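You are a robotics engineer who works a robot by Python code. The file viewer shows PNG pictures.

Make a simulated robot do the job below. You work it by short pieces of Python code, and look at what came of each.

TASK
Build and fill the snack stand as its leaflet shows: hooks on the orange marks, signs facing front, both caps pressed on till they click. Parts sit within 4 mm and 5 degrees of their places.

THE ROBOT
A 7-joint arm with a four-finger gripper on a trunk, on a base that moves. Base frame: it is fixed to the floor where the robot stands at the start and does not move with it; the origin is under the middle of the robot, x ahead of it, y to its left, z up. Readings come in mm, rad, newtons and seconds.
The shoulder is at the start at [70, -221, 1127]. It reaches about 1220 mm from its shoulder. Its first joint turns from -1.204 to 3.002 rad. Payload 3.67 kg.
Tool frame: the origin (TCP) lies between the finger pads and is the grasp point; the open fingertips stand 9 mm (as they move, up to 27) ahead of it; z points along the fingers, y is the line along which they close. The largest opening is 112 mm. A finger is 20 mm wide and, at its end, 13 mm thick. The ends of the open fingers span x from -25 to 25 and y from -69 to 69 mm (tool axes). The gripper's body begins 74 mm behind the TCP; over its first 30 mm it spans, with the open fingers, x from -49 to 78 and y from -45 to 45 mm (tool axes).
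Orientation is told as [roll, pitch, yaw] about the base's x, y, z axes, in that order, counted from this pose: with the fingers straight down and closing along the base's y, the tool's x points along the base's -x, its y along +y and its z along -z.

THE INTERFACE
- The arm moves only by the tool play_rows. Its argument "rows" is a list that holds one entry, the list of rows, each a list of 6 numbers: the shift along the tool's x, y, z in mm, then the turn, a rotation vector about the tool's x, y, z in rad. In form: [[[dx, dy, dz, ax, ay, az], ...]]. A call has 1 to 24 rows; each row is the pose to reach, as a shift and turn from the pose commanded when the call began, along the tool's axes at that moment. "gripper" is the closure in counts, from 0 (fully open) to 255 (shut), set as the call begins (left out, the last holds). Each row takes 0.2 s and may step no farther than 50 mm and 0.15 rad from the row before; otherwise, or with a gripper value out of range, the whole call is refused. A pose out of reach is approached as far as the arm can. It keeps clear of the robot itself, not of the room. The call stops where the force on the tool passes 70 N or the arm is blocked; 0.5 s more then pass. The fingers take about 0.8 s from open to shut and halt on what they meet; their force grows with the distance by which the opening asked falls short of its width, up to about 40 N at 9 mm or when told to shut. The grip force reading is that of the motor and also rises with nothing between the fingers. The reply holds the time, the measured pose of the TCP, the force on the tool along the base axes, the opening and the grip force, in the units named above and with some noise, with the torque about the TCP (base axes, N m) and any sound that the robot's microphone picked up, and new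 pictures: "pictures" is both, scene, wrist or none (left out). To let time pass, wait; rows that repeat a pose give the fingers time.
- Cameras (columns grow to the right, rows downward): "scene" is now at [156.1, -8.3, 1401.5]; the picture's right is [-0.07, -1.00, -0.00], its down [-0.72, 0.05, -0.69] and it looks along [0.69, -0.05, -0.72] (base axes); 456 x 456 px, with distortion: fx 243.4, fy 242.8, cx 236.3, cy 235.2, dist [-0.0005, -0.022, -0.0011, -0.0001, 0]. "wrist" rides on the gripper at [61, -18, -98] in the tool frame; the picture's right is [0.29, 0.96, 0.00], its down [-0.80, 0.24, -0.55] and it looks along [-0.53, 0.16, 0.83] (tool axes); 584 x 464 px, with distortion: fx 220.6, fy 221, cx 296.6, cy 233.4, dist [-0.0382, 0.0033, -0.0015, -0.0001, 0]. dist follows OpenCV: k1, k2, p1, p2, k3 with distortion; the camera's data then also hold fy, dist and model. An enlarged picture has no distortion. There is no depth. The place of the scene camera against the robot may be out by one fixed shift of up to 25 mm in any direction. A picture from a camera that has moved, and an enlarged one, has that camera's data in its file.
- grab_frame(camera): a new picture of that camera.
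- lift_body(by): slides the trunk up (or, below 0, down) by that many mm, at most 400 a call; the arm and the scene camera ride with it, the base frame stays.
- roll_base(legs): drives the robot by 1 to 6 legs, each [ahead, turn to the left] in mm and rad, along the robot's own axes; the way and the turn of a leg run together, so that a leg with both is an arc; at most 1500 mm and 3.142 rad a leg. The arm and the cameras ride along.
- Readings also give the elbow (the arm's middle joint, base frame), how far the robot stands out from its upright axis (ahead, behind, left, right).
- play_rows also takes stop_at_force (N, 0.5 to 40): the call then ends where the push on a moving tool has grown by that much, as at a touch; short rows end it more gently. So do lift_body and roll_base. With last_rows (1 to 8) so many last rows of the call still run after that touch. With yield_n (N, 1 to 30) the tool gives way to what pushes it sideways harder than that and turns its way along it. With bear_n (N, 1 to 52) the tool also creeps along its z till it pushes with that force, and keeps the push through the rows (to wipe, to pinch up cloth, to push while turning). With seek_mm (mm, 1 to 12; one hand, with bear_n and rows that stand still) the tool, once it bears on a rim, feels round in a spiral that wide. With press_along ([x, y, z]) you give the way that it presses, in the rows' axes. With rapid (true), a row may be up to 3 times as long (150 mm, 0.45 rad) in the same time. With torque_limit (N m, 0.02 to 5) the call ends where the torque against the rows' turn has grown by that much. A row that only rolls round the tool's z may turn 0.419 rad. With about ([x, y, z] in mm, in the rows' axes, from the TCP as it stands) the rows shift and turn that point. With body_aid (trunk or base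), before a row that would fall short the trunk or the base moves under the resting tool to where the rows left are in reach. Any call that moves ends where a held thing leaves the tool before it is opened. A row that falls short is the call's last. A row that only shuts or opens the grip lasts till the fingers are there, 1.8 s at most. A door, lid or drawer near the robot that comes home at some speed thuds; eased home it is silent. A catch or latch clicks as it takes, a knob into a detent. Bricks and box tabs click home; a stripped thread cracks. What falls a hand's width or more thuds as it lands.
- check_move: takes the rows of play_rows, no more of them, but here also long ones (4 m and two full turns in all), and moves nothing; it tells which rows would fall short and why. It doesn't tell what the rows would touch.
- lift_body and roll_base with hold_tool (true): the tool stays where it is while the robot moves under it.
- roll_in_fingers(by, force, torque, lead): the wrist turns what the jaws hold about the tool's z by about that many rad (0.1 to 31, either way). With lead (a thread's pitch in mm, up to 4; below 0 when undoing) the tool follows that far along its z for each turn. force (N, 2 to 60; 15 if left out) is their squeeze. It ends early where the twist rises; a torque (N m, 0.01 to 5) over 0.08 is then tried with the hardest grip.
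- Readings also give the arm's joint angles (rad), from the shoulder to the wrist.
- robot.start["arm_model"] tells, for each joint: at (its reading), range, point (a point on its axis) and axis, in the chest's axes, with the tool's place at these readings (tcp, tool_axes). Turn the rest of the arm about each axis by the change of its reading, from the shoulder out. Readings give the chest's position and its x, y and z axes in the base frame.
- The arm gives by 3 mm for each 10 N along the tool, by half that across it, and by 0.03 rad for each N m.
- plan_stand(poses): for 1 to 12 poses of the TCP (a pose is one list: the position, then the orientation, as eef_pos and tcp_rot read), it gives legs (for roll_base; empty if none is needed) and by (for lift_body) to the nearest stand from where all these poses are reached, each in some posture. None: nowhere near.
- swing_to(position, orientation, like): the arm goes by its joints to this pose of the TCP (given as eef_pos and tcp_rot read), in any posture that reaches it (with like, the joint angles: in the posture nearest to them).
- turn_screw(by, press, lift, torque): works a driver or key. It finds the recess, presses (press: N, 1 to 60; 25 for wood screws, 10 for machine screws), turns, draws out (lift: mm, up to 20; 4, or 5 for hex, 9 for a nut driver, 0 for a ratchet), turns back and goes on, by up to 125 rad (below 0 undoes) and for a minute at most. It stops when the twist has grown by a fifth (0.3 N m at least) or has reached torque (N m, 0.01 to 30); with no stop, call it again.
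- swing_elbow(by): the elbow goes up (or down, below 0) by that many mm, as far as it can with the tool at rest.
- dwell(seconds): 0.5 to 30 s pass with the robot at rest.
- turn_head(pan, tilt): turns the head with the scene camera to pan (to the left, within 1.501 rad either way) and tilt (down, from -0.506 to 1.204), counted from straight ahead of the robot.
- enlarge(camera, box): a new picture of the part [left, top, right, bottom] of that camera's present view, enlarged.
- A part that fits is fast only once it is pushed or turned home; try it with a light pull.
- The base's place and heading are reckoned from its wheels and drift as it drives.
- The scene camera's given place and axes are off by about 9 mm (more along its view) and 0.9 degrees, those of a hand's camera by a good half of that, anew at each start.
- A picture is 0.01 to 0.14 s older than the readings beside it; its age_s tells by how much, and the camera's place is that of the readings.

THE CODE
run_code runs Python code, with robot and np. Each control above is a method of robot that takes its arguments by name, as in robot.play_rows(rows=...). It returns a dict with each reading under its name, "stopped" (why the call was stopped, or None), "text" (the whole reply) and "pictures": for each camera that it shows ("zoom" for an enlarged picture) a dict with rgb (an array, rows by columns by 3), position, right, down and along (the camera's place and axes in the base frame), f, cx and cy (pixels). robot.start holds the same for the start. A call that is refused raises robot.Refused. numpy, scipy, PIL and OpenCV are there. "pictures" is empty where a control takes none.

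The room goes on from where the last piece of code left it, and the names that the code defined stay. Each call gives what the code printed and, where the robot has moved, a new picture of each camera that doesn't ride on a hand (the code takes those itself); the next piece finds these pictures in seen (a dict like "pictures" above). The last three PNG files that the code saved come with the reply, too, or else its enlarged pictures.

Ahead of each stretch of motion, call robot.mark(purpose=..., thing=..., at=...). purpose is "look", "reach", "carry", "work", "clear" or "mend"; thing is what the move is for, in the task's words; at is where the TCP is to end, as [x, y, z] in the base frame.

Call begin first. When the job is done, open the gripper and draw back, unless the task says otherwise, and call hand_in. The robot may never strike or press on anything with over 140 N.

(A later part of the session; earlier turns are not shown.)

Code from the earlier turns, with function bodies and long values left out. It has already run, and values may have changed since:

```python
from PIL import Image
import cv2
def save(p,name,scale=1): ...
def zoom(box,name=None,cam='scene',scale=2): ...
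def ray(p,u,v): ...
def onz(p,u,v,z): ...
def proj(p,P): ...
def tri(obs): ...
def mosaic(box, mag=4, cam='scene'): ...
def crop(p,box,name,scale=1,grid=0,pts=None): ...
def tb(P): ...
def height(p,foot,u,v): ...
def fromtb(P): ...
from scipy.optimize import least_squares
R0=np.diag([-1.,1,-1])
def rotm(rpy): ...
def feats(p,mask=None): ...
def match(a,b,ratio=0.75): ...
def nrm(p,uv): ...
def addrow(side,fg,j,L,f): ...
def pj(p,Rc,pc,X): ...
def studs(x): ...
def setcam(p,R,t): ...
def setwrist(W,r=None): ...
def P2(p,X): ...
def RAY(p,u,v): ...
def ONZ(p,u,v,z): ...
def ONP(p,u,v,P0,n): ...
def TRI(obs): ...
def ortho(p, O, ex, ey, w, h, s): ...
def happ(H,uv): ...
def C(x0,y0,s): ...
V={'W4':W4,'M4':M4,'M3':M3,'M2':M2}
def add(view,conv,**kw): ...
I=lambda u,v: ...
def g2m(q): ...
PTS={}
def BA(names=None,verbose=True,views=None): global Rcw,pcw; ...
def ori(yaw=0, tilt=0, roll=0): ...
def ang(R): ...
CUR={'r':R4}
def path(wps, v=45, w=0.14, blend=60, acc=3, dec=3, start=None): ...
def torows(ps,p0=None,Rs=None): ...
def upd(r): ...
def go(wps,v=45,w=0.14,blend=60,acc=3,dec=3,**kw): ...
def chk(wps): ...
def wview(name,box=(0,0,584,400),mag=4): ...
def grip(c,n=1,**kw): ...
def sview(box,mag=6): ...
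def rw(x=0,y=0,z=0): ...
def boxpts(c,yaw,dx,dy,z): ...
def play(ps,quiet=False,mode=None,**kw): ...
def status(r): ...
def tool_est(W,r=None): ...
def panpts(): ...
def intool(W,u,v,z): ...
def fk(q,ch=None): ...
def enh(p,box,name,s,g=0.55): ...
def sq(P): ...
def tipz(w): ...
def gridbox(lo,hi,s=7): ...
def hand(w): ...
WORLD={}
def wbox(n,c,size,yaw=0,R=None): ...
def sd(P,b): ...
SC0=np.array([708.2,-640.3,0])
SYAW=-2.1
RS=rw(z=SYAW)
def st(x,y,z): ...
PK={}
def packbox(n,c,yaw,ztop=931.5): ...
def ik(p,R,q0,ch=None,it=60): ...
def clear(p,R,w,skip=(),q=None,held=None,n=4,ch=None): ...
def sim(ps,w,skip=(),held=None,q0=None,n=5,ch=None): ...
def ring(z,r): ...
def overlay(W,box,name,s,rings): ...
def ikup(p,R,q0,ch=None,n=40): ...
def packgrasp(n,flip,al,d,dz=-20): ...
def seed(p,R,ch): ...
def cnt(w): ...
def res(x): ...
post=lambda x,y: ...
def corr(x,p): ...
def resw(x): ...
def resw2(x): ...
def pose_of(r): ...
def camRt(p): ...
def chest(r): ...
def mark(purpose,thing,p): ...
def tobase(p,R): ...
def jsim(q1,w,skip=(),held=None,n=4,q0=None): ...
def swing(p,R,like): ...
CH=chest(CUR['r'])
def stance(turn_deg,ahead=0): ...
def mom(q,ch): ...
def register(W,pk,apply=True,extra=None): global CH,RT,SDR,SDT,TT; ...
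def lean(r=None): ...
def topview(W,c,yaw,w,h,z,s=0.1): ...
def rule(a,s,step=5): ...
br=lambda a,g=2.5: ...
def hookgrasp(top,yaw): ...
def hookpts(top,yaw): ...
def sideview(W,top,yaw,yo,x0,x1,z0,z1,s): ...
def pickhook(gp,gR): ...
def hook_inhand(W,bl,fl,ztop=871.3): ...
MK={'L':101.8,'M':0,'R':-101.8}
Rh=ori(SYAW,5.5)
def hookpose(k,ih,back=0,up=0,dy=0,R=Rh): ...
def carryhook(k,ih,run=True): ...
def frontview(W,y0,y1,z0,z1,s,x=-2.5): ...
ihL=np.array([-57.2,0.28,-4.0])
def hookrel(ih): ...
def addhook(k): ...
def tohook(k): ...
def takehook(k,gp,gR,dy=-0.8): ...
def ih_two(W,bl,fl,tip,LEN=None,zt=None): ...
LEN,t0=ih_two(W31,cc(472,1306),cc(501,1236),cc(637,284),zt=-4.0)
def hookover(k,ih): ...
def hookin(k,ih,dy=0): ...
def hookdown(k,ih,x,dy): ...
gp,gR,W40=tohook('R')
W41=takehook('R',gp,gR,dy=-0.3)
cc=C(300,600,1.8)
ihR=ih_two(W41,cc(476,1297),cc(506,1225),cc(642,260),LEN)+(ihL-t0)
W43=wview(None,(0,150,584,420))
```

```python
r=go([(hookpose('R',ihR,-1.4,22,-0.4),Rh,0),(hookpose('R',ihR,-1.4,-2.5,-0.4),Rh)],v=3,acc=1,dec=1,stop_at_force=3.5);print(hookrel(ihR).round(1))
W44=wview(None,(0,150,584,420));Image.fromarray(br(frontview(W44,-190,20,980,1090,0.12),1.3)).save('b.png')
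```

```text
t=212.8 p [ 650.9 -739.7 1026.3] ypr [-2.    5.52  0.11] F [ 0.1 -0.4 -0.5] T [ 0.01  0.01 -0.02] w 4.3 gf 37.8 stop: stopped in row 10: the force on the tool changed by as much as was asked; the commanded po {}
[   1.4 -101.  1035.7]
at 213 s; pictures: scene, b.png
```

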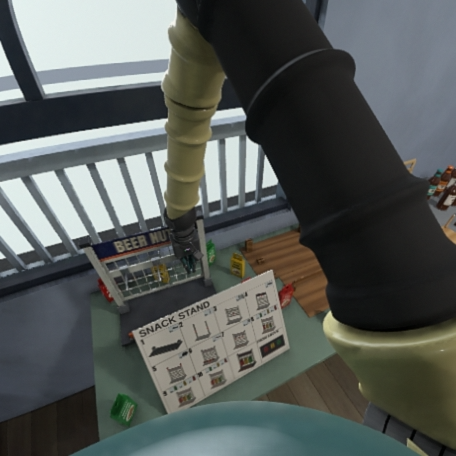

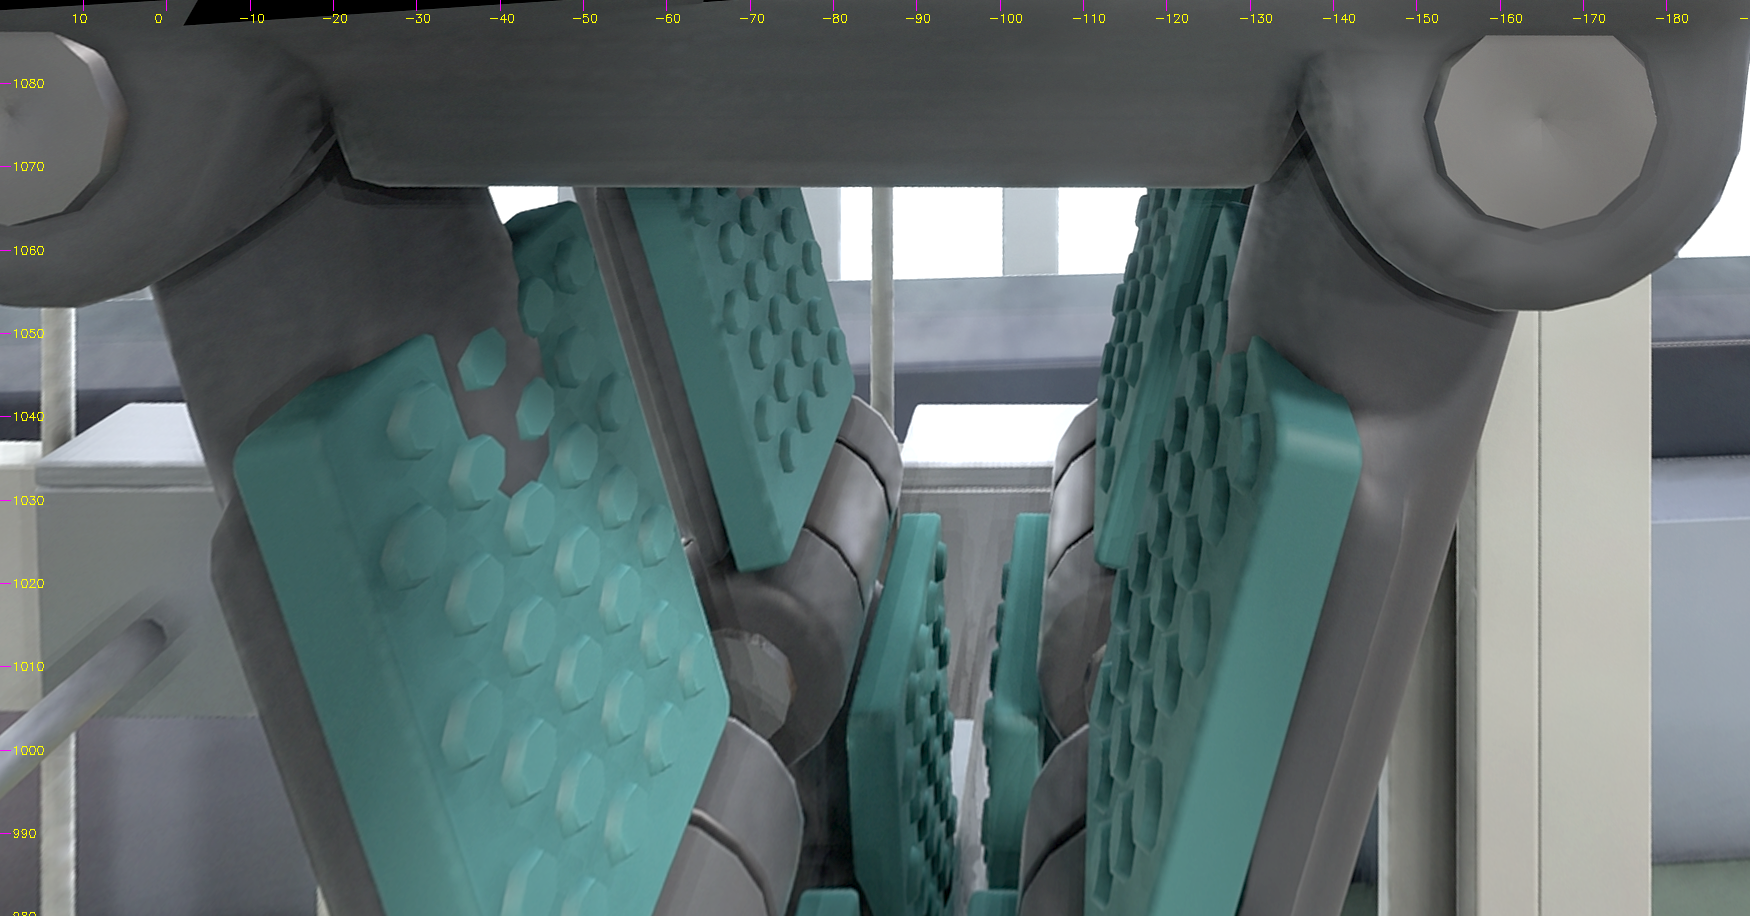

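```python
addhook('R')
S=sview((150,290,300,415),mag=9)
crop(S,(0,0,S['rgb'].shape[1],S['rgb'].shape[0]),'a.png',1.3)
print(S['rgb'].shape,[ (k,P2(S,PTS[k])[0].round()) for k in('faTL','faTR','faBL','faBR','leafBR','leafBL')])
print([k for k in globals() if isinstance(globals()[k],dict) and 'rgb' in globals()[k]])
for k in V: 
    q=P2(V[k],[PTS['faTL'],PTS['faBR']]);print(k,V[k]['t'].round(),q.round().tolist(),V[k]['rgb'].shape[:2],round(V[k]['f']/np.linalg.norm(V[k]['t']-PTS['faTL']),2))
```

```text
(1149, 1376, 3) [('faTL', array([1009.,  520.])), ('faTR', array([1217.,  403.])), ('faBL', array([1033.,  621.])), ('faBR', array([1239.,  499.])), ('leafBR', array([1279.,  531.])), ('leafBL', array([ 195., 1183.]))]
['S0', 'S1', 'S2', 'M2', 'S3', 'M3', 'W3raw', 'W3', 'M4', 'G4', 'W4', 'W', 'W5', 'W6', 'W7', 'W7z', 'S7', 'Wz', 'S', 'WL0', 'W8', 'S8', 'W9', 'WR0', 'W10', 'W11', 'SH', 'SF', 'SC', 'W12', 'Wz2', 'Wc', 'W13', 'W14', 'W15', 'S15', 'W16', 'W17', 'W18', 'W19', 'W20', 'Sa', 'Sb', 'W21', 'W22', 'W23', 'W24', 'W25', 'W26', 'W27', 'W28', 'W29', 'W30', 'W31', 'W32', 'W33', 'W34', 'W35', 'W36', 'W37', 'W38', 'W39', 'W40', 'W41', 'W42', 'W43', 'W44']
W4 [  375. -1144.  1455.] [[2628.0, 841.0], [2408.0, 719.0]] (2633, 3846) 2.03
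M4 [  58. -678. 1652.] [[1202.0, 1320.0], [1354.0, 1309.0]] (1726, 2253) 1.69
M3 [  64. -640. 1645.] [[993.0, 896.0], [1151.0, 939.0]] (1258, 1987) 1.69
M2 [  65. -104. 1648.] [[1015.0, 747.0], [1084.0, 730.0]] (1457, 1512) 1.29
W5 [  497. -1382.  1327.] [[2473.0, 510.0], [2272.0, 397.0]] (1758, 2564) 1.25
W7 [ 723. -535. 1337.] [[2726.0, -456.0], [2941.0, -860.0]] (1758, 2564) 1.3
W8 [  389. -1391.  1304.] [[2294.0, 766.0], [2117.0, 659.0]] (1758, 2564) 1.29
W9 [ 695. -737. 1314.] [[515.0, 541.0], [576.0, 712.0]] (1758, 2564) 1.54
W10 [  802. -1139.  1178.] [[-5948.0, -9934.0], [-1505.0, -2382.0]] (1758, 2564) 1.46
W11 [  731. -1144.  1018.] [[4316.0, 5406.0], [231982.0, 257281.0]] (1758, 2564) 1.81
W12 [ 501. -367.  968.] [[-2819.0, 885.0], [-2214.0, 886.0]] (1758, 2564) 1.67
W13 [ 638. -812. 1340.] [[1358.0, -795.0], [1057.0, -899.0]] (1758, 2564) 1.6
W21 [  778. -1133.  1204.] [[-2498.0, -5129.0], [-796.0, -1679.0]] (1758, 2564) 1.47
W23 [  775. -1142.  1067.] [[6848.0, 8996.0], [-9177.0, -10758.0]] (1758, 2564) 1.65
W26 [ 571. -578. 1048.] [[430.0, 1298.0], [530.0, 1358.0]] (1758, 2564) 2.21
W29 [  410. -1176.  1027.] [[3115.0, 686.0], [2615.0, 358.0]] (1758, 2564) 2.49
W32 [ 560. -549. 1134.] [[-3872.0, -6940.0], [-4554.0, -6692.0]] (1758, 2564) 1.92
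at 213 s; pictures: a.png
```

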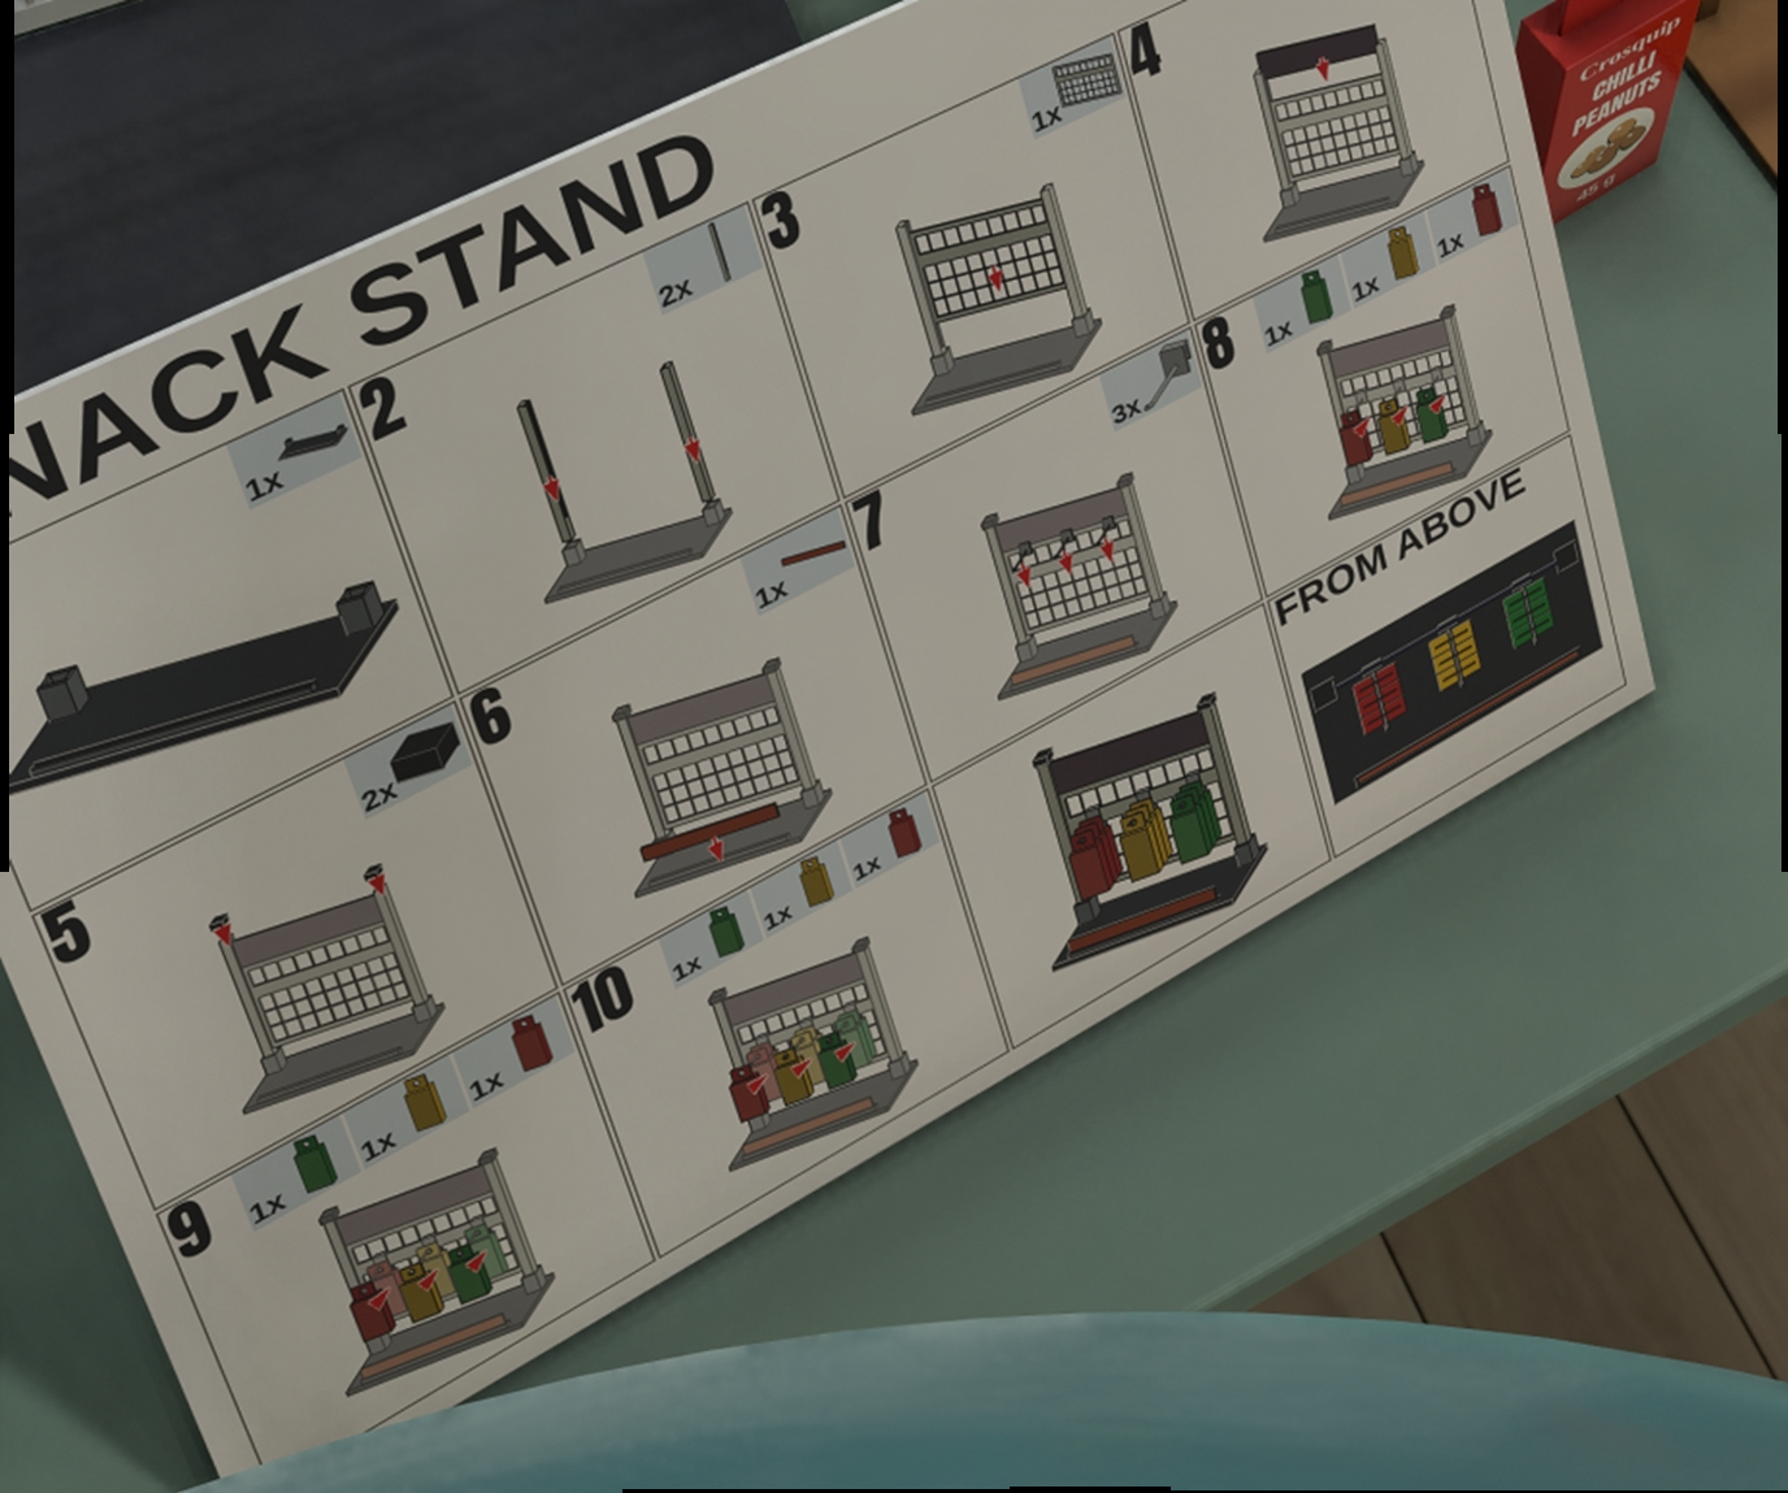

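```python
cc=C(0,0,1.3)
cor3=[ONP(S,*cc(*q),WORLD['leaflet'][0]-WORLD['leaflet'][2][:,0]*2,WORLD['leaflet'][2][:,0]) for q in[(1302,673),(1575,520),(1602,647),(1335,804)]] if False else None
src=np.float32([cc(*q) for q in[(1302,673),(1575,520),(1602,647),(1335,804)]])
nrm=(src-[S['cx'],S['cy']])/S['f']
acc=[]
for i in range(8):
    Z=robot.enlarge(camera='scene',box=[252+i%2,322+(i//2)%2,296+i%2,366+(i//2)%2])['pictures']['zoom']
    sp=np.float32(nrm*Z['f']+[Z['cx'],Z['cy']]);sc=5
    Hm=cv2.getPerspectiveTransform(sp,np.float32([[20,20],[20+370*sc,20],[20+370*sc,20+178*sc],[20,20+178*sc]]))
    acc.append(cv2.warpPerspective(Z['rgb'].astype(np.float32),Hm,(370*sc+40,178*sc+40),flags=cv2.INTER_CUBIC))
a=br(np.clip(np.mean(acc,0),0,255).astype(np.uint8),1.8)
for d in range(-30,141,10):
    y=int(20+(39.5+d)*sc);cv2.line(a,(0,y),(30,y),(255,0,255),1);cv2.putText(a,str(d),(32,y+4),0,0.5,(255,255,0),1)
    for x in(640,1150): cv2.line(a,(x,y),(x+20,y),(255,0,255),1);cv2.putText(a,str(d),(x+22,y+4),0,0.5,(255,255,0),1)
Image.fromarray(a).save('a.png')
print(RS.T@(PTS['baseBL']-SC0),RS.T@(PTS['baseFL']-SC0))
```

```text
[ 39.05  185.562 811.265] [-138.909  184.844  812.336]
at 213 s; pictures: a.png
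```

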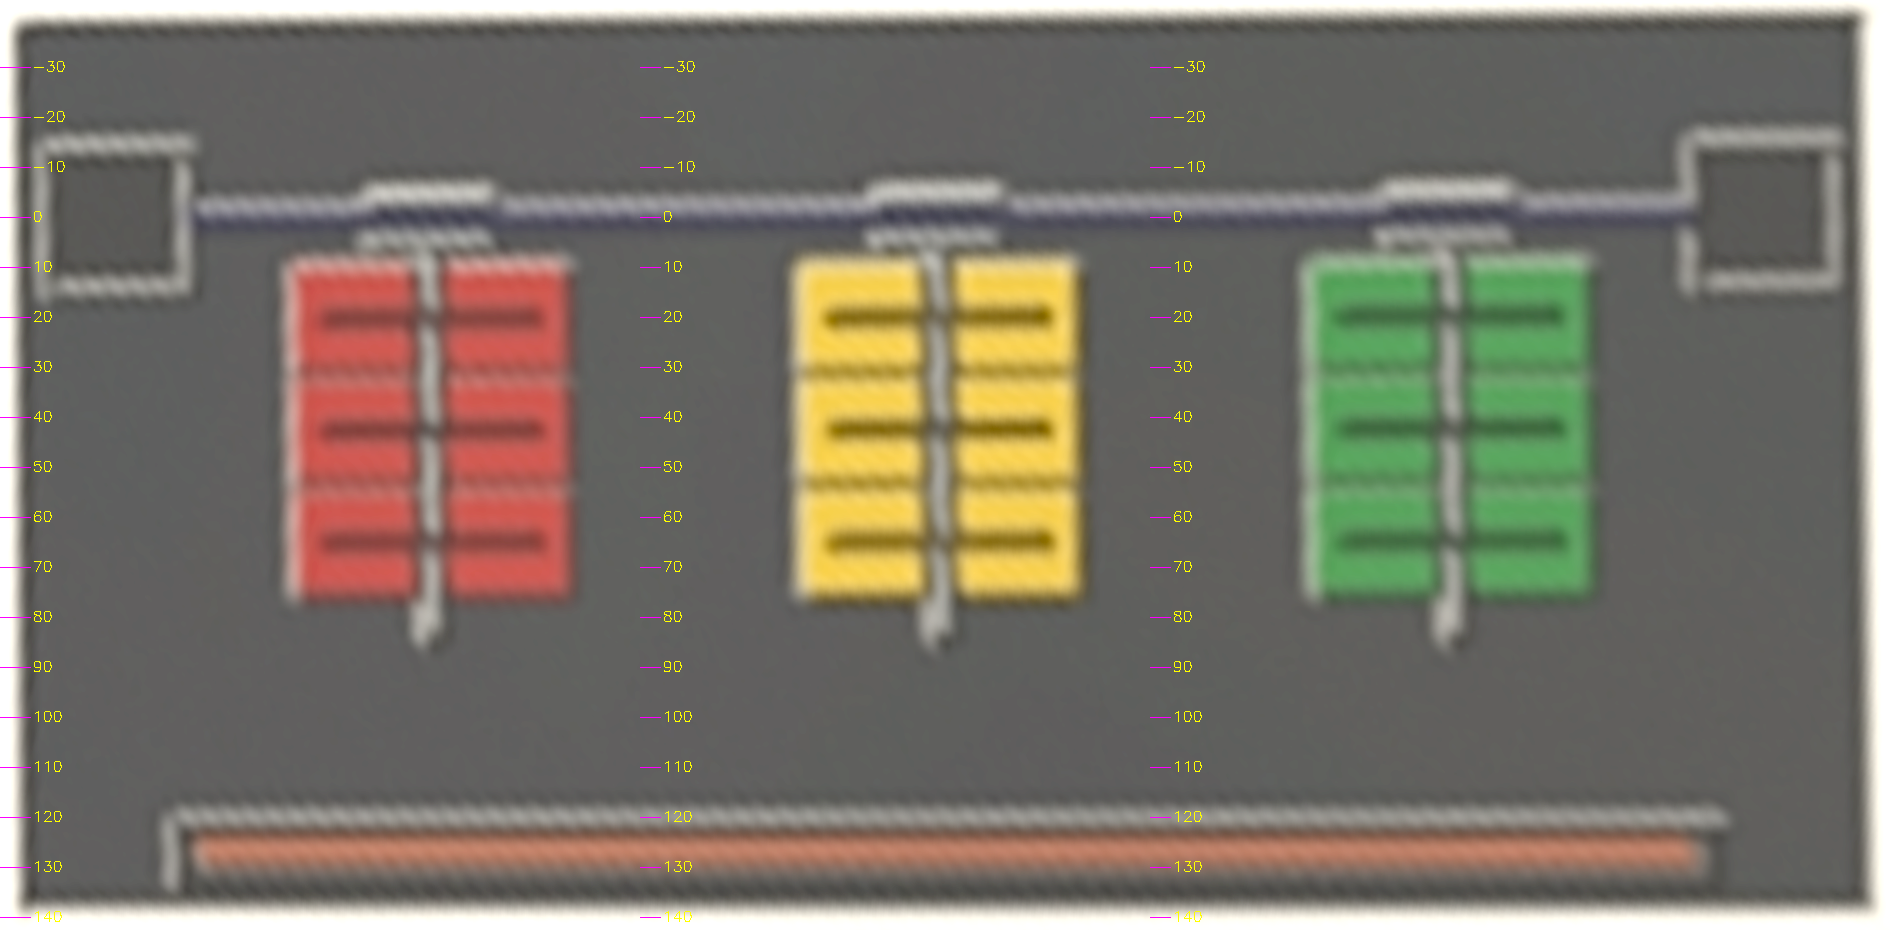

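```python
def pg(n,flip,al,d,kind):
    dz=-15 if kind=='b' else 2.5+26.5*np.cos(np.radians(al))-5*np.sin(np.radians(al))
    return packgrasp(n,flip,al,d,dz)[:2]
print({k:(WORLD[k][0].round(),WORLD[k][1].round(),ang(WORLD[k][2]@R0)[0].round(1)) for k in('wall','sill','glass','beam')})
for n in('r1','y1','g1','r2','r3','y2','y3','g2','g3'):
    print(n,PK[n])
    for flip in(0,1):
        for kind,al,d in(('b',14,20),('t',15,20),('t',5,13),('t',0,11)):
            if n not in('r1','y1') and al<10: continue
            if n in('r1','y1') and flip==0: continue
            p,R=pg(n,flip,al,d,kind);w=66 if kind=='b' else 52
            q,e=ikup(p,R,seed(p,R,CH),CH,n=20)
            print('   f%d %s a%d d%d yaw%4.0f e%.0f'%(flip,kind,al,d,ang(R)[0],e),q.round(2),mom(q,CH).round(),clear(p,R,w,(n,n+'t'),q,None,3))
```

```text
{'wall': (array([ 967., -640.,  460.]), array([ 100., 1500.,  460.]), np.float64(1.4)), 'sill': (array([ 998., -640.,  470.]), array([ 100., 1500.,  471.]), np.float64(1.4)), 'glass': (array([1025., -640., 1000.]), array([ 100., 1500., 1000.]), np.float64(1.4)), 'beam': (array([ 998., -640., 1500.]), array([ 100., 1500.,  125.]), np.float64(1.4))}
r1 (array([ 802.821, -439.682,  930.656]), np.float64(29.172188872032535))
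   f1 b a14 d20 yaw-151 e0 [ 1.34 -0.26  1.16  0.45 -1.3  -1.46 -2.95] [574. -10.] [(-31.7, 'forearm', 'grid'), (-20.2, 'forearm', 'capL'), (-16.7, 'forearm', 'postL')]
   f1 t a15 d20 yaw-151 e0 [ 1.44 -0.25  1.    0.54 -1.1  -1.45 -2.92] [580.  -8.] [(-6.8, 'forearm', 'capL'), (0.1, 'cam', 'glass'), (0.5, 'forearm', 'postL')]
   f1 t a5 d13 yaw-151 e0 [ 1.66 -0.24  0.63  0.87 -0.74 -1.05 -2.87] [573.   5.] [(5.2, 'forearm', 'capL'), (8.1, 'finger', 'wall'), (12.3, 'forearm', 'postL')]
   f1 t a0 d11 yaw-151 e0 [ 1.71 -0.23  0.58  0.98 -0.72 -0.9  -2.83] [568.  10.] [(-0.4, 'forearm', 'capL'), (6.5, 'forearm', 'postL'), (9.0, 'finger', 'wall')]
y1 (array([ 807.304, -635.882,  931.311]), np.float64(-37.024583231093864))
   f1 b a14 d20 yaw 143 e0 [ 1.75 -0.18  0.04  1.04  0.22 -0.88 -2.47] [588. 118.] [(-14.6, 'knuckle', 'wall'), (-8.1, 'cam', 'glass'), (-7.6, 'finger', 'wall')]
   f1 t a15 d20 yaw 143 e0 [ 1.82 -0.18  0.05  1.09  0.24 -0.92 -2.47] [587. 119.] [(-9.3, 'cam', 'glass'), (1.3, 'finger', 'wall'), (12.0, 'forearm', 'glass')]
   f1 t a5 d13 yaw 143 e0 [ 1.88 -0.21  0.08  1.22  0.09 -0.71 -2.34] [572. 104.] [(6.3, 'finger', 'wall'), (9.4, 'cam', 'glass'), (19.4, 'knuckle', 'wall')]
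   f1 t a0 d11 yaw 143 e0 [ 1.9  -0.22  0.11  1.27 -0.05 -0.63 -2.22] [566.  99.] [(7.1, 'finger', 'wall'), (18.4, 'cam', 'glass'), (22.9, 'knuckle', 'wall')]
g1 (array([ 817.058, -857.675,  931.065]), np.float64(34.9141571828428))
   f0 b a14 d20 yaw  35 e0 [ 1.9   0.07 -0.03  1.48  0.61 -0.28 -1.26] [553. 254.] [(21.8, 'finger', 'wall'), (23.0, 'cam', 'y2t'), (25.4, 'knuckle', 'wall')]
   f0 t a15 d20 yaw  35 e0 [ 1.98  0.07 -0.04  1.53  0.63 -0.29 -1.28] [547. 255.] [(25.0, 'finger', 'wall'), (36.7, 'forearm', 'capR'), (41.0, 'forearm', 'postR')]
   f1 b a14 d20 yaw-145 e0 [ 1.75 -0.03  0.01  1.06 -0.18 -0.91  2.68] [595. 208.] [(-16.9, 'knuckle', 'wall'), (-11.1, 'finger', 'wall'), (5.8, 'cam', 'glass')]
   f1 t a15 d20 yaw-145 e0 [ 1.82 -0.03  0.01  1.1  -0.18 -0.95  2.68] [594. 207.] [(-1.7, 'finger', 'wall'), (3.8, 'forearm', 'glass'), (4.5, 'cam', 'glass')]
r2 (array([  492.266, -1041.466,   931.315]), np.float64(7.57884387718903))
   f0 b a14 d20 yaw   8 e0 [ 2.07  0.43 -0.23  2.17 -0.4   0.38 -0.23] [395. 389.] [(25.7, 'finger', 'hookrail'), (36.7, 'body', 'leaflet'), (37.4, 'knuckle', 'leaflet')]
   f0 t a15 d20 yaw   8 e0 [ 2.17  0.42 -0.27  2.23 -0.43  0.36 -0.21] [387. 388.] [(36.3, 'body', 'leaflet'), (37.2, 'knuckle', 'leaflet'), (46.5, 'finger', 'leaflet')]
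   f1 b a14 d20 yaw-172 e0 [ 2.03  0.3  -0.15  1.9  -0.33 -0.34  2.99] [452. 358.] [(17.1, 'finger', 'hookrail'), (33.1, 'knuckle', 'hookrail'), (48.5, 'body', 'leaflet')]
   f1 t a15 d20 yaw-172 e0 [ 2.11  0.29 -0.17  1.94 -0.3  -0.4   2.97] [447. 355.] [(38.1, 'body', 'leaflet'), (38.5, 'finger', 'hookrail'), (49.9, 'knuckle', 'leaflet')]
r3 (array([ 575.982, -917.192,  931.537]), np.float64(12.238619671059283))
   f0 b a14 d20 yaw  12 e0 [ 2.03  0.17 -0.09  2.09 -0.33  0.31 -0.07] [446. 289.] [(-3.3, 'forearm', 'leaflet'), (-1.3, 'body', 'leaflet'), (4.5, 'cam', 'leaflet')]
   f0 t a15 d20 yaw  12 e0 [ 2.12  0.17 -0.1   2.14 -0.36  0.29 -0.05] [438. 290.] [(-2.4, 'cam', 'leaflet'), (2.0, 'body', 'leaflet'), (34.2, 'forearm', 'leaflet')]
   f1 b a14 d20 yaw-168 e0 [ 1.98  0.09 -0.04  1.77 -0.17 -0.45  2.99] [495. 263.] [(34.6, 'cam', 'postR'), (36.2, 'knuckle', 'y2'), (38.5, 'body', 'y2t')]
   f1 t a15 d20 yaw-168 e0 [ 2.06  0.08 -0.05  1.81 -0.15 -0.5   2.97] [491. 261.] [(34.2, 'cam', 'postR'), (45.7, 'forearm', 'capR'), (48.7, 'forearm', 'postR')]
y2 (array([ 701.871, -942.242,  931.6  ]), np.float64(-51.871496316382306))
   f0 b a14 d20 yaw -52 e0 [ 1.98  0.05 -0.04  1.76 -1.22 -0.17  2.05] [508. 252.] [(31.4, 'forearm', 'capR'), (31.7, 'forearm', 'postR'), (32.2, 'body', 'postR')]
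   f0 t a15 d20 yaw -52 e0 [ 2.06  0.06 -0.03  1.81 -1.23 -0.21  2.04] [502. 253.] [(27.6, 'forearm', 'capR'), (30.1, 'forearm', 'postR'), (31.2, 'body', 'postR')]
   f1 b a14 d20 yaw 128 e0 [ 1.9   0.2  -0.07  1.46  0.26 -0.64 -2.68] [537. 319.] [(56.8, 'finger', 'table'), (60.8, 'finger', 'board'), (70.7, 'finger', 'r3')]
   f1 t a15 d20 yaw 128 e0 [ 1.97  0.2  -0.09  1.5   0.27 -0.69 -2.68] [534. 319.] [(74.8, 'finger', 'r3'), (85.0, 'finger', 'r3t'), (90.7, 'knuckle', 'r3t')]
y3 (array([  342.935, -1288.725,   931.239]), np.float64(-83.29010344409804))
   f0 b a14 d20 yaw -83 e0 [ 2.22  0.77 -0.48  2.09  0.47  0.31  0.1 ] [310. 517.] [(22.7, 'cam', 'g3t'), (35.7, 'knuckle', 'g3'), (36.0, 'body', 'g3t')]
   f0 t a15 d20 yaw -83 e0 [ 2.32  0.72 -0.55  2.15  0.5   0.29  0.07] [307. 509.] [(47.4, 'finger', 'g3'), (47.9, 'knuckle', 'g3t'), (49.6, 'finger', 'g3t')]
   f1 b a14 d20 yaw  97 e0 [ 2.27  0.89 -0.57  1.8   0.25 -0.42 -2.94] [297. 578.] [(55.2, 'finger', 'board'), (55.3, 'finger', 'hold2'), (56.8, 'finger', 'table')]
   f1 t a15 d20 yaw  97 e0 [ 2.36  0.84 -0.64  1.83  0.24 -0.48 -2.93] [295. 574.] [(76.7, 'finger', 'hold2'), (77.6, 'finger', 'g3'), (87.1, 'finger', 'g3t')]
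g2 (array([ 363.523, -448.406,  932.257]), np.float64(55.985392588364505))
   f0 b a14 d20 yaw  56 e0 [ 1.85 -0.24  0.65  2.18  0.74  0.65 -1.3 ] [378.  33.] [(25.2, 'knuckle', 'leaflet'), (29.2, 'body', 'leaflet'), (34.0, 'finger', 'leaflet')]
   f0 t a15 d20 yaw  56 e0 [ 1.95 -0.24  0.69  2.23  0.76  0.62 -1.26] [372.  33.] [(31.7, 'knuckle', 'leaflet'), (39.3, 'finger', 'leaflet'), (46.4, 'body', 'leaflet')]
   f1 b a14 d20 yaw-124 e0 [ 1.75 -0.24  0.8   1.86 -1.34 -0.89 -2.26] [406.  -7.] [(56.8, 'finger', 'table'), (74.2, 'knuckle', 'leaflet'), (77.4, 'finger', 'leaflet')]
   f1 t a15 d20 yaw-124 e0 [ 1.85 -0.25  0.83  1.9  -1.24 -0.88 -2.31] [402.  -9.] [(70.4, 'finger', 'leaflet'), (71.5, 'knuckle', 'leaflet'), (80.7, 'body', 'leaflet')]
g3 (array([  345.751, -1183.856,   930.88 ]), np.float64(-95.48880322295453))
   f0 b a14 d20 yaw -95 e0 [ 2.12  0.61 -0.34  2.21  0.56  0.4   0.43] [342. 451.] [(54.4, 'finger', 'board'), (56.8, 'finger', 'table'), (78.7, 'finger', 'y3')]
   f0 t a15 d20 yaw -95 e0 [ 2.22  0.57 -0.39  2.27  0.63  0.38  0.38] [338. 444.] [(78.4, 'finger', 'y3'), (88.0, 'finger', 'y3t'), (94.4, 'finger', 'board')]
   f1 b a14 d20 yaw  85 e0 [ 2.26  0.82 -0.51  2.02  0.63 -0.23 -3.04] [302. 529.] [(23.7, 'cam', 'y3t'), (36.4, 'knuckle', 'y3'), (36.8, 'body', 'y3t')]
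   f1 t a15 d20 yaw  85 e0 [ 2.35  0.77 -0.59  2.06  0.61 -0.29 -3.02] [300. 523.] [(48.3, 'finger', 'y3'), (48.7, 'knuckle', 'y3t'), (50.4, 'finger', 'y3t')]
at 213 s; pictures: none, as the robot has not moved
```

```python
SLOT=[-20.3,-42.8,-65.3];HOLE=916.3
def rodz(x): return np.interp(x,[-84,-71,-5],[1015.9,1012.1,1013.7])
def pgrasp(n,flip,al,d,dz): return packgrasp(n,flip,al,d,dz)[:2]
def packpts(c,yaw):
    G=np.vstack([gridbox([-10.5,-27.5,801.5],[10.5,27.5,901.5],7),gridbox([-1.2,-21.5,901.5],[1.2,21.5,931.3],7)]);return np.array([c[0],c[1],0])+G@rw(z=yaw).T
def inhand(n,p,R):
    c,y=PK[n];return R.T@(np.array([c[0],c[1],HOLE])-p),(packpts(c,y)-p)@R
HY0={'L':0.6,'M':0.0,'R':-0.2}
def hangpose(k,ih,al,x,dz=0,dy=0):
    R=ori(SYAW,al);return st(x,MK[k]+HY0[k]+dy,rodz(x)+dz)-R@ih,R
def drop(n):
    WORLD.pop(n,None);WORLD.pop(n+'t',None)
gp,gR=pgrasp('g1',0,14,20,5);ih,held=inhand('g1',gp,gR);print(gp,ih)
p0=CUR['p'].copy()
wp_in=[(p0+[-8,0,42],CUR['R'],20),(np.array([615,-850,1075.]),ori(5,8),50),(np.array([700,-935,1060.]),ori(25,12),70),(gp+[-8,-12,110],gR,30),(gp+[0,0,62],gR)]
ps=path(wp_in,v=40,dec=4);q=sim(ps[2:],70,n=6)
q=sim(path([(gp,gR)],start=ps[-1],v=15),70,q0=q,n=4)
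e,eR=hangpose('R',ih,14,-97,-0.5)
wp_out=[(gp+[0,0,60],gR,30),(np.array([770,-915,1062.]),ori(28,14),60),(np.array([610,-900,1062.]),ori(5,14),70),(e+[-5,-40,25],eR,30),(e,eR)]
ps2=path(wp_out,start=(gp,gR),v=40,dec=4);q=sim(ps2,55,q0=q,held=held,skip=('g1','g1t','held:table'),n=7)
ps3=path([hangpose('R',ih,14,SLOT[0],-3.5)],start=ps2[-1],v=10);q=sim(ps3,68,q0=q,held=held,skip=('g1','g1t','held:hookR'),n=6)
```

```text
[ 800.658 -869.122  906.5  ] [-21.777   0.     -4.67 ]
11 rows; ik err 0.1 q [ 1.99  0.4   0.34  1.56 -0.82 -0.39 -0.12] [(16.1, 'body', 'capR', 0), (19.0, 'body', 'postR', 0), (22.4, 'finger', 'g1t', 10), (27.2, 'body', 'grid', 0), (28.6, 'finger', 'hookR', 0), (28.7, 'finger', 'postR', 3)]
7 rows; ik err 0.1 q [ 1.89  0.38  0.34  1.5  -0.83 -0.34 -0.12] [(7.5, 'finger', 'g1', 4), (13.5, 'finger', 'g1t', 2), (14.9, 'knuckle', 'g1t', 6), (20.8, 'finger', 'wall', 3)]
15 rows; ik err 0.2 q [ 2.28 -0.26  0.07  2.14 -0.39  0.12  0.68] [(3.4, 'held', 'hookR', 12), (5.2, 'finger', 'hookR', 12), (18.8, 'cam', 'leaflet', 14), (24.5, 'finger', 'wall', 0), (25.5, 'held', 'y2t', 6), (25.5, 'knuckle', 'hookR', 12), (31.5, 'held', 'wall', 0)]
10 rows; ik err 0.1 q [ 2.22 -0.18  0.08  1.96 -0.42 -0.02  0.65] [(5.0, 'finger', 'postR', 9), (6.8, 'held', 'grid', 9), (7.5, 'finger', 'grid', 9), (7.6, 'knuckle', 'postR', 9), (10.1, 'body', 'grid', 9), (14.9, 'knuckle', 'grid', 9)]
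at 213 s; pictures: none, as the robot has not moved
```

```python
def packmodel(c,yaw):
    R=rw(z=yaw);c=np.array([c[0],c[1],0]);P=[]
    for a in(10.5,-10.5):
        for b in(27.5,-27.5): P+=[c+R@[a,b,901.5],c+R@[a,b,801.5]]
    return P+[c+R@[0,21.5,931.3],c+R@[0,-21.5,931.3],c+R@[0,0,HOLE]]
def showpack(n,name='b.png',W=None):
    W=W or wview(None,(100,0,500,420));q=P2(W,packmodel(*PK[n]));lo=np.maximum(q.min(0)-70,0).astype(int);hi=(q.max(0)+70).astype(int)
    s=round(min(1500/(hi[0]-lo[0]),1400/(hi[1]-lo[1]),3),2);crop(W,(*lo,*hi),name,s,pts=q);W['cc']=C(lo[0],lo[1],s);print('crop',lo,s);return W
mark('clear','third hook',p0+[-8,0,42]);r=grip(cnt(24))
mark('reach','green packet, row 1',gp)
p0=CUR['p'].copy();wp_in[0]=(p0+[-10,0,42],CUR['R'],20)
r=play(path(wp_in,v=40,dec=4),gripper=cnt(72));print(r['joint angles'],lean())
W45=showpack('g1')
S=sview((100,215,220,300),mag=8);crop(S,(0,0,S['rgb'].shape[1],S['rgb'].shape[0]),'a.png',1.6)
```

```text
t=213.3 p [ 651.1 -740.  1026.1] ypr [-2.    5.51  0.12] F [-0.1  0.2  0.8] T [-0.04 -0.01 -0.04] w 24.1 gf 0.1 stop: None {'mean force': [0.25, 0.13, -0.15]}
t=216.4 p [ 801.9 -868.3  969.5] ypr [35.14 14.17  0.04] F [-0.1  0.3 -0.1] T [0.   0.   0.03] w 71.9 gf 0.0 stop: None {}
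[1.995, 0.396, 0.34, 1.562, -0.81, -0.394, -0.129] 0.04
crop [596 442] 2.49
at 216 s; pictures: scene, b.png, a.png
```

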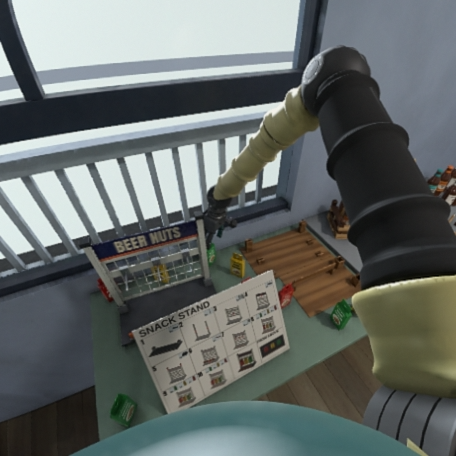

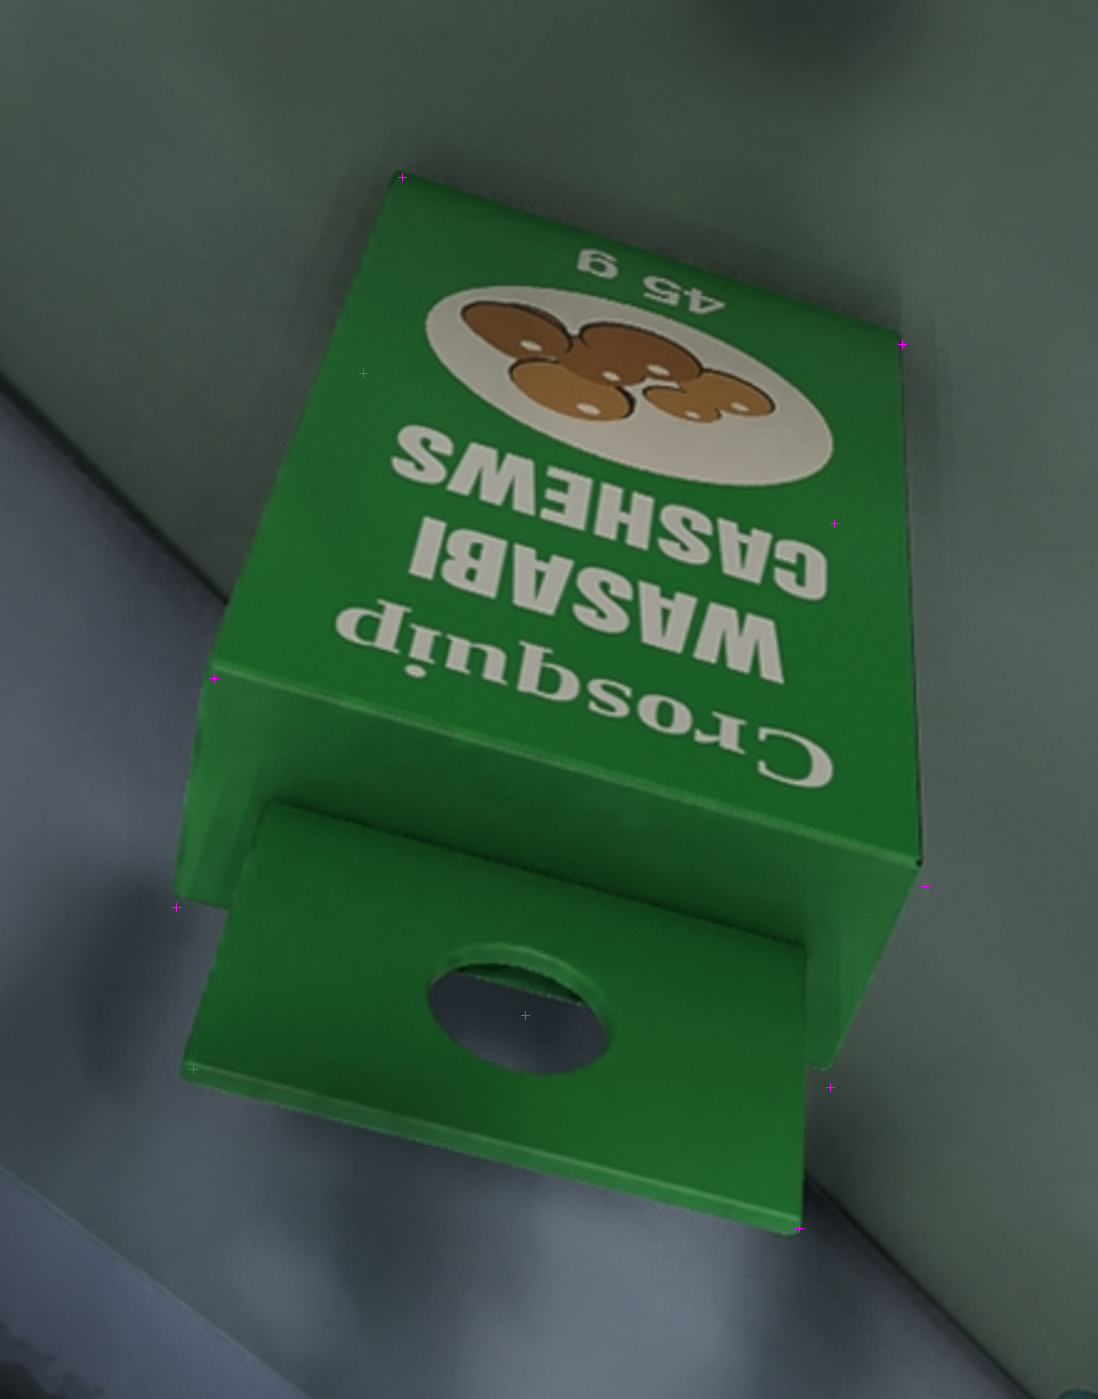

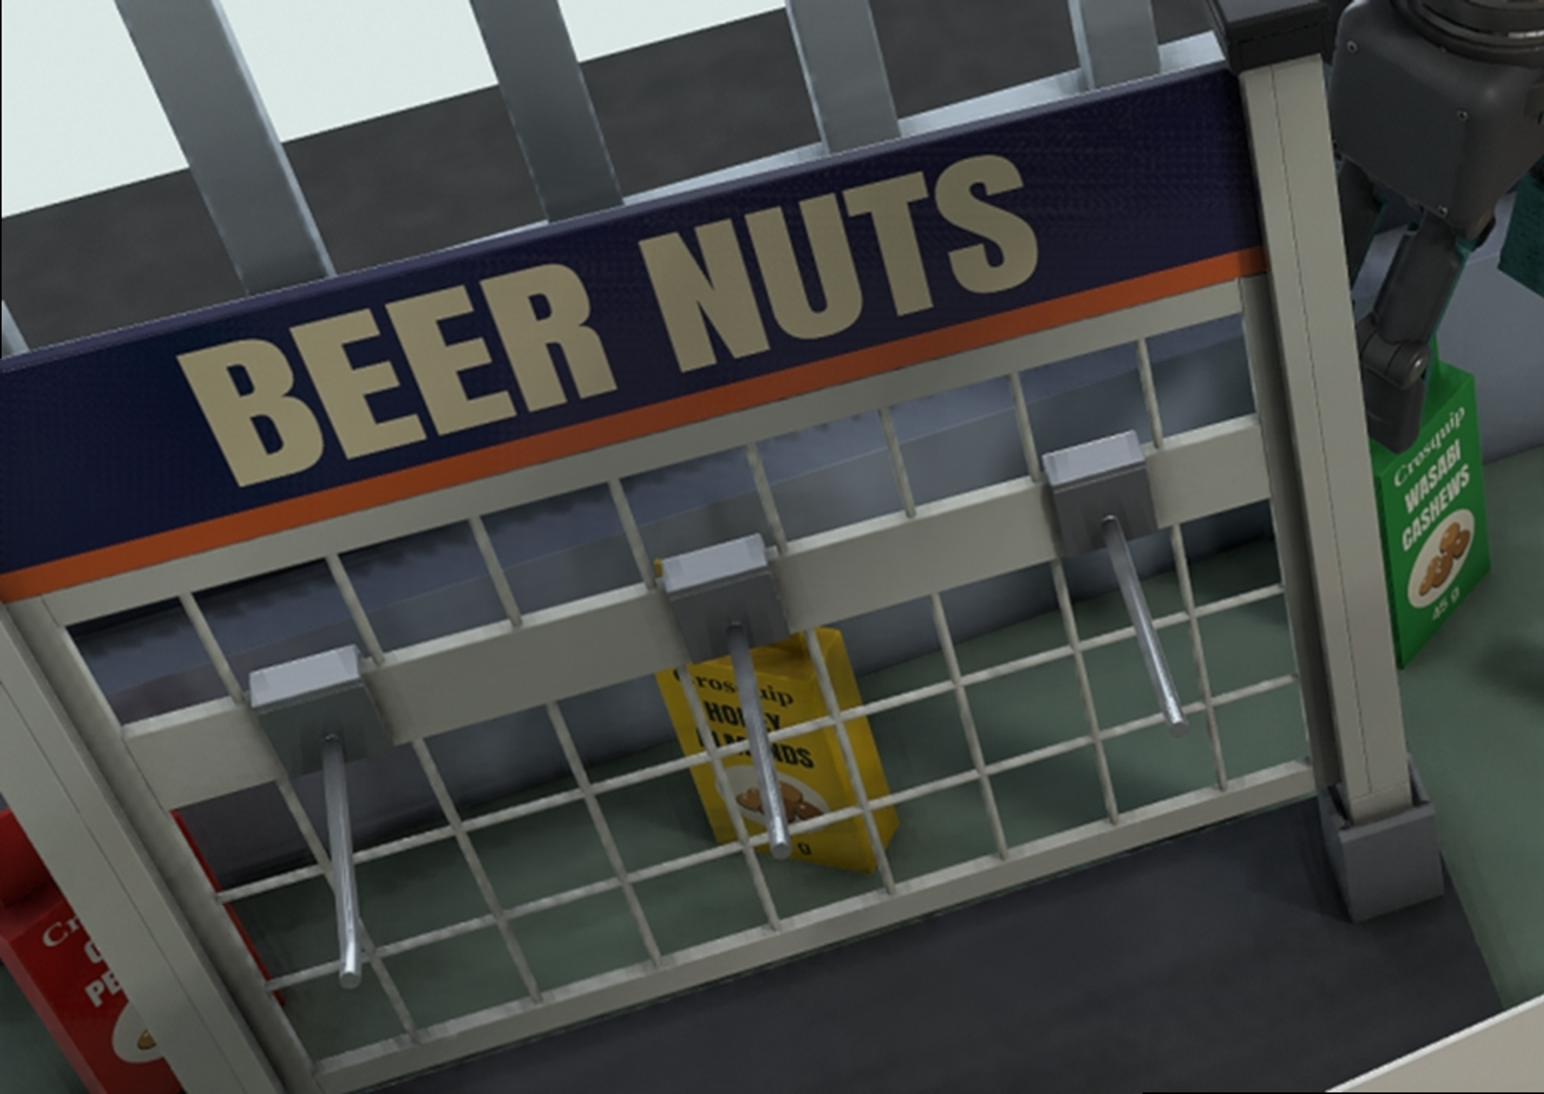

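```python
cc=W45['cc']
obs=[(397,170),(903,336),(212,660),(924,862),(174,896),(826,1071),(272,798),(806,945),(183,1061),(802,1218),(180,1078),(796,1236)]
U=np.array([cc(*q) for q in obs])
def pm(x):
    cx,cy,yw,t,zb,tw,zt,tt,w=x;R=rw(z=yw);c=np.array([cx,cy,0])
    L=[(-t/2,-w/2,801.3),(-t/2,w/2,801.3),(-t/2,-w/2,zb),(-t/2,w/2,zb),(t/2,-w/2,zb),(t/2,w/2,zb),(-tt/2,-tw/2,zb),(-tt/2,tw/2,zb),(-tt/2,-tw/2,zt),(-tt/2,tw/2,zt),(tt/2,-tw/2,zt),(tt/2,tw/2,zt)]
    return c+np.array(L)@R.T
o=least_squares(lambda x:(P2(W45,pm(x))-U).ravel(),[817,-857.7,35,21,901.5,43,931.3,2,55]);print(o.x.round(2),np.abs(o.fun).max())
c=np.array([o.x[0],o.x[1],0]);R=rw(z=o.x[2])
O=c+R@[-o.x[7]/2,30,940];a=ortho(W45,O,R@[0,-1,0],[0,0,-1],1200,900,0.05)[0].copy()
for z in range(895,940,5): Y=int((940-z)/0.05);cv2.line(a,(0,Y),(1200,Y),(255,0,255),1);cv2.putText(a,str(z),(5,Y-3),0,0.5,(255,255,0),1)
for y in range(-25,30,5): X=int((30-y)/0.05);cv2.line(a,(X,0),(X,900),(255,0,255),1);cv2.putText(a,str(y),(X+3,15),0,0.5,(255,255,0),1)
Image.fromarray(br(a,1.6)).save('a.png')
```

```text
[ 817.15 -858.1    35.38   21.74  899.67   43.47  931.63    1.54   55.23] 1.0599617212822068
at 216 s; pictures: a.png
```

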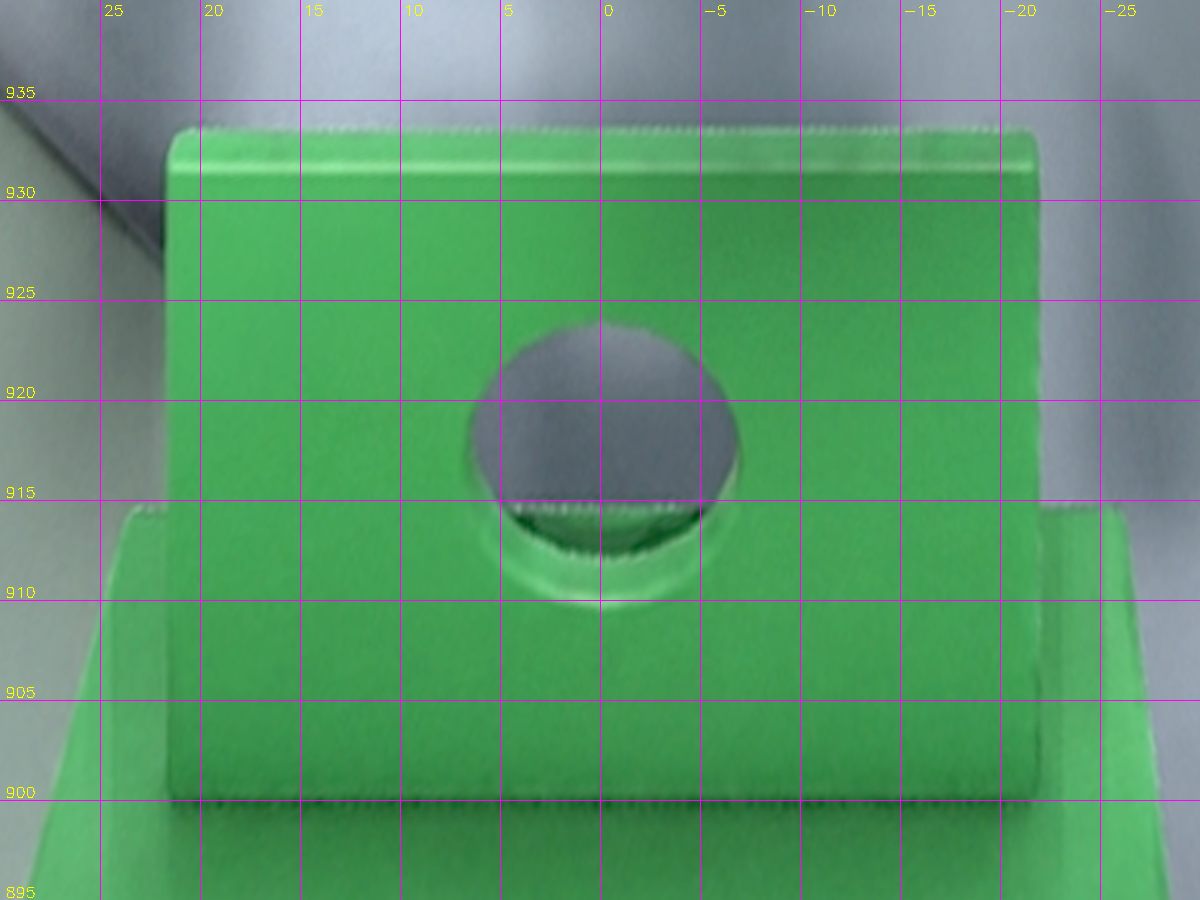

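```python
HOLE=916.8;BT=899.8
def packmodel(c,yaw):
    R=rw(z=yaw);c=np.array([c[0],c[1],0]);P=[]
    for a in(10.9,-10.9):
        for b in(27.6,-27.6): P+=[c+R@[a,b,BT],c+R@[a,b,801.3]]
    return P+[c+R@[0,21.7,931.6],c+R@[0,-21.7,931.6],c+R@[0,0,HOLE]]
PK['g1']=(np.array([817.15,-858.1,931.6]),35.4)
gp,gR=pgrasp('g1',0,14,20,2.5)
r=go((gp,gR),v=22,acc=1,dec=2,stop_at_force=6)
if not r['stopped']:
    r=grip(cnt(49))
    W46=showpack('g1')
```

```text
t=219.4 p [ 799.3 -869.3  903.1] ypr [35.11 14.22  0.02] F [-0.1  0.2  0.4] T [-0.01 -0.04  0.02] w 71.9 gf 0.1 stop: None {}
t=220.7 p [ 799.1 -868.1  903.9] ypr [35.17 14.01  0.01] F [-0.2  0.9  1.7] T [0.01 0.   0.03] w 55.3 gf 21.3 stop: None {'mean force': [0.03, 0.06, 0.85]}
crop [467 563] 1.73
at 221 s; pictures: scene, b.png
```

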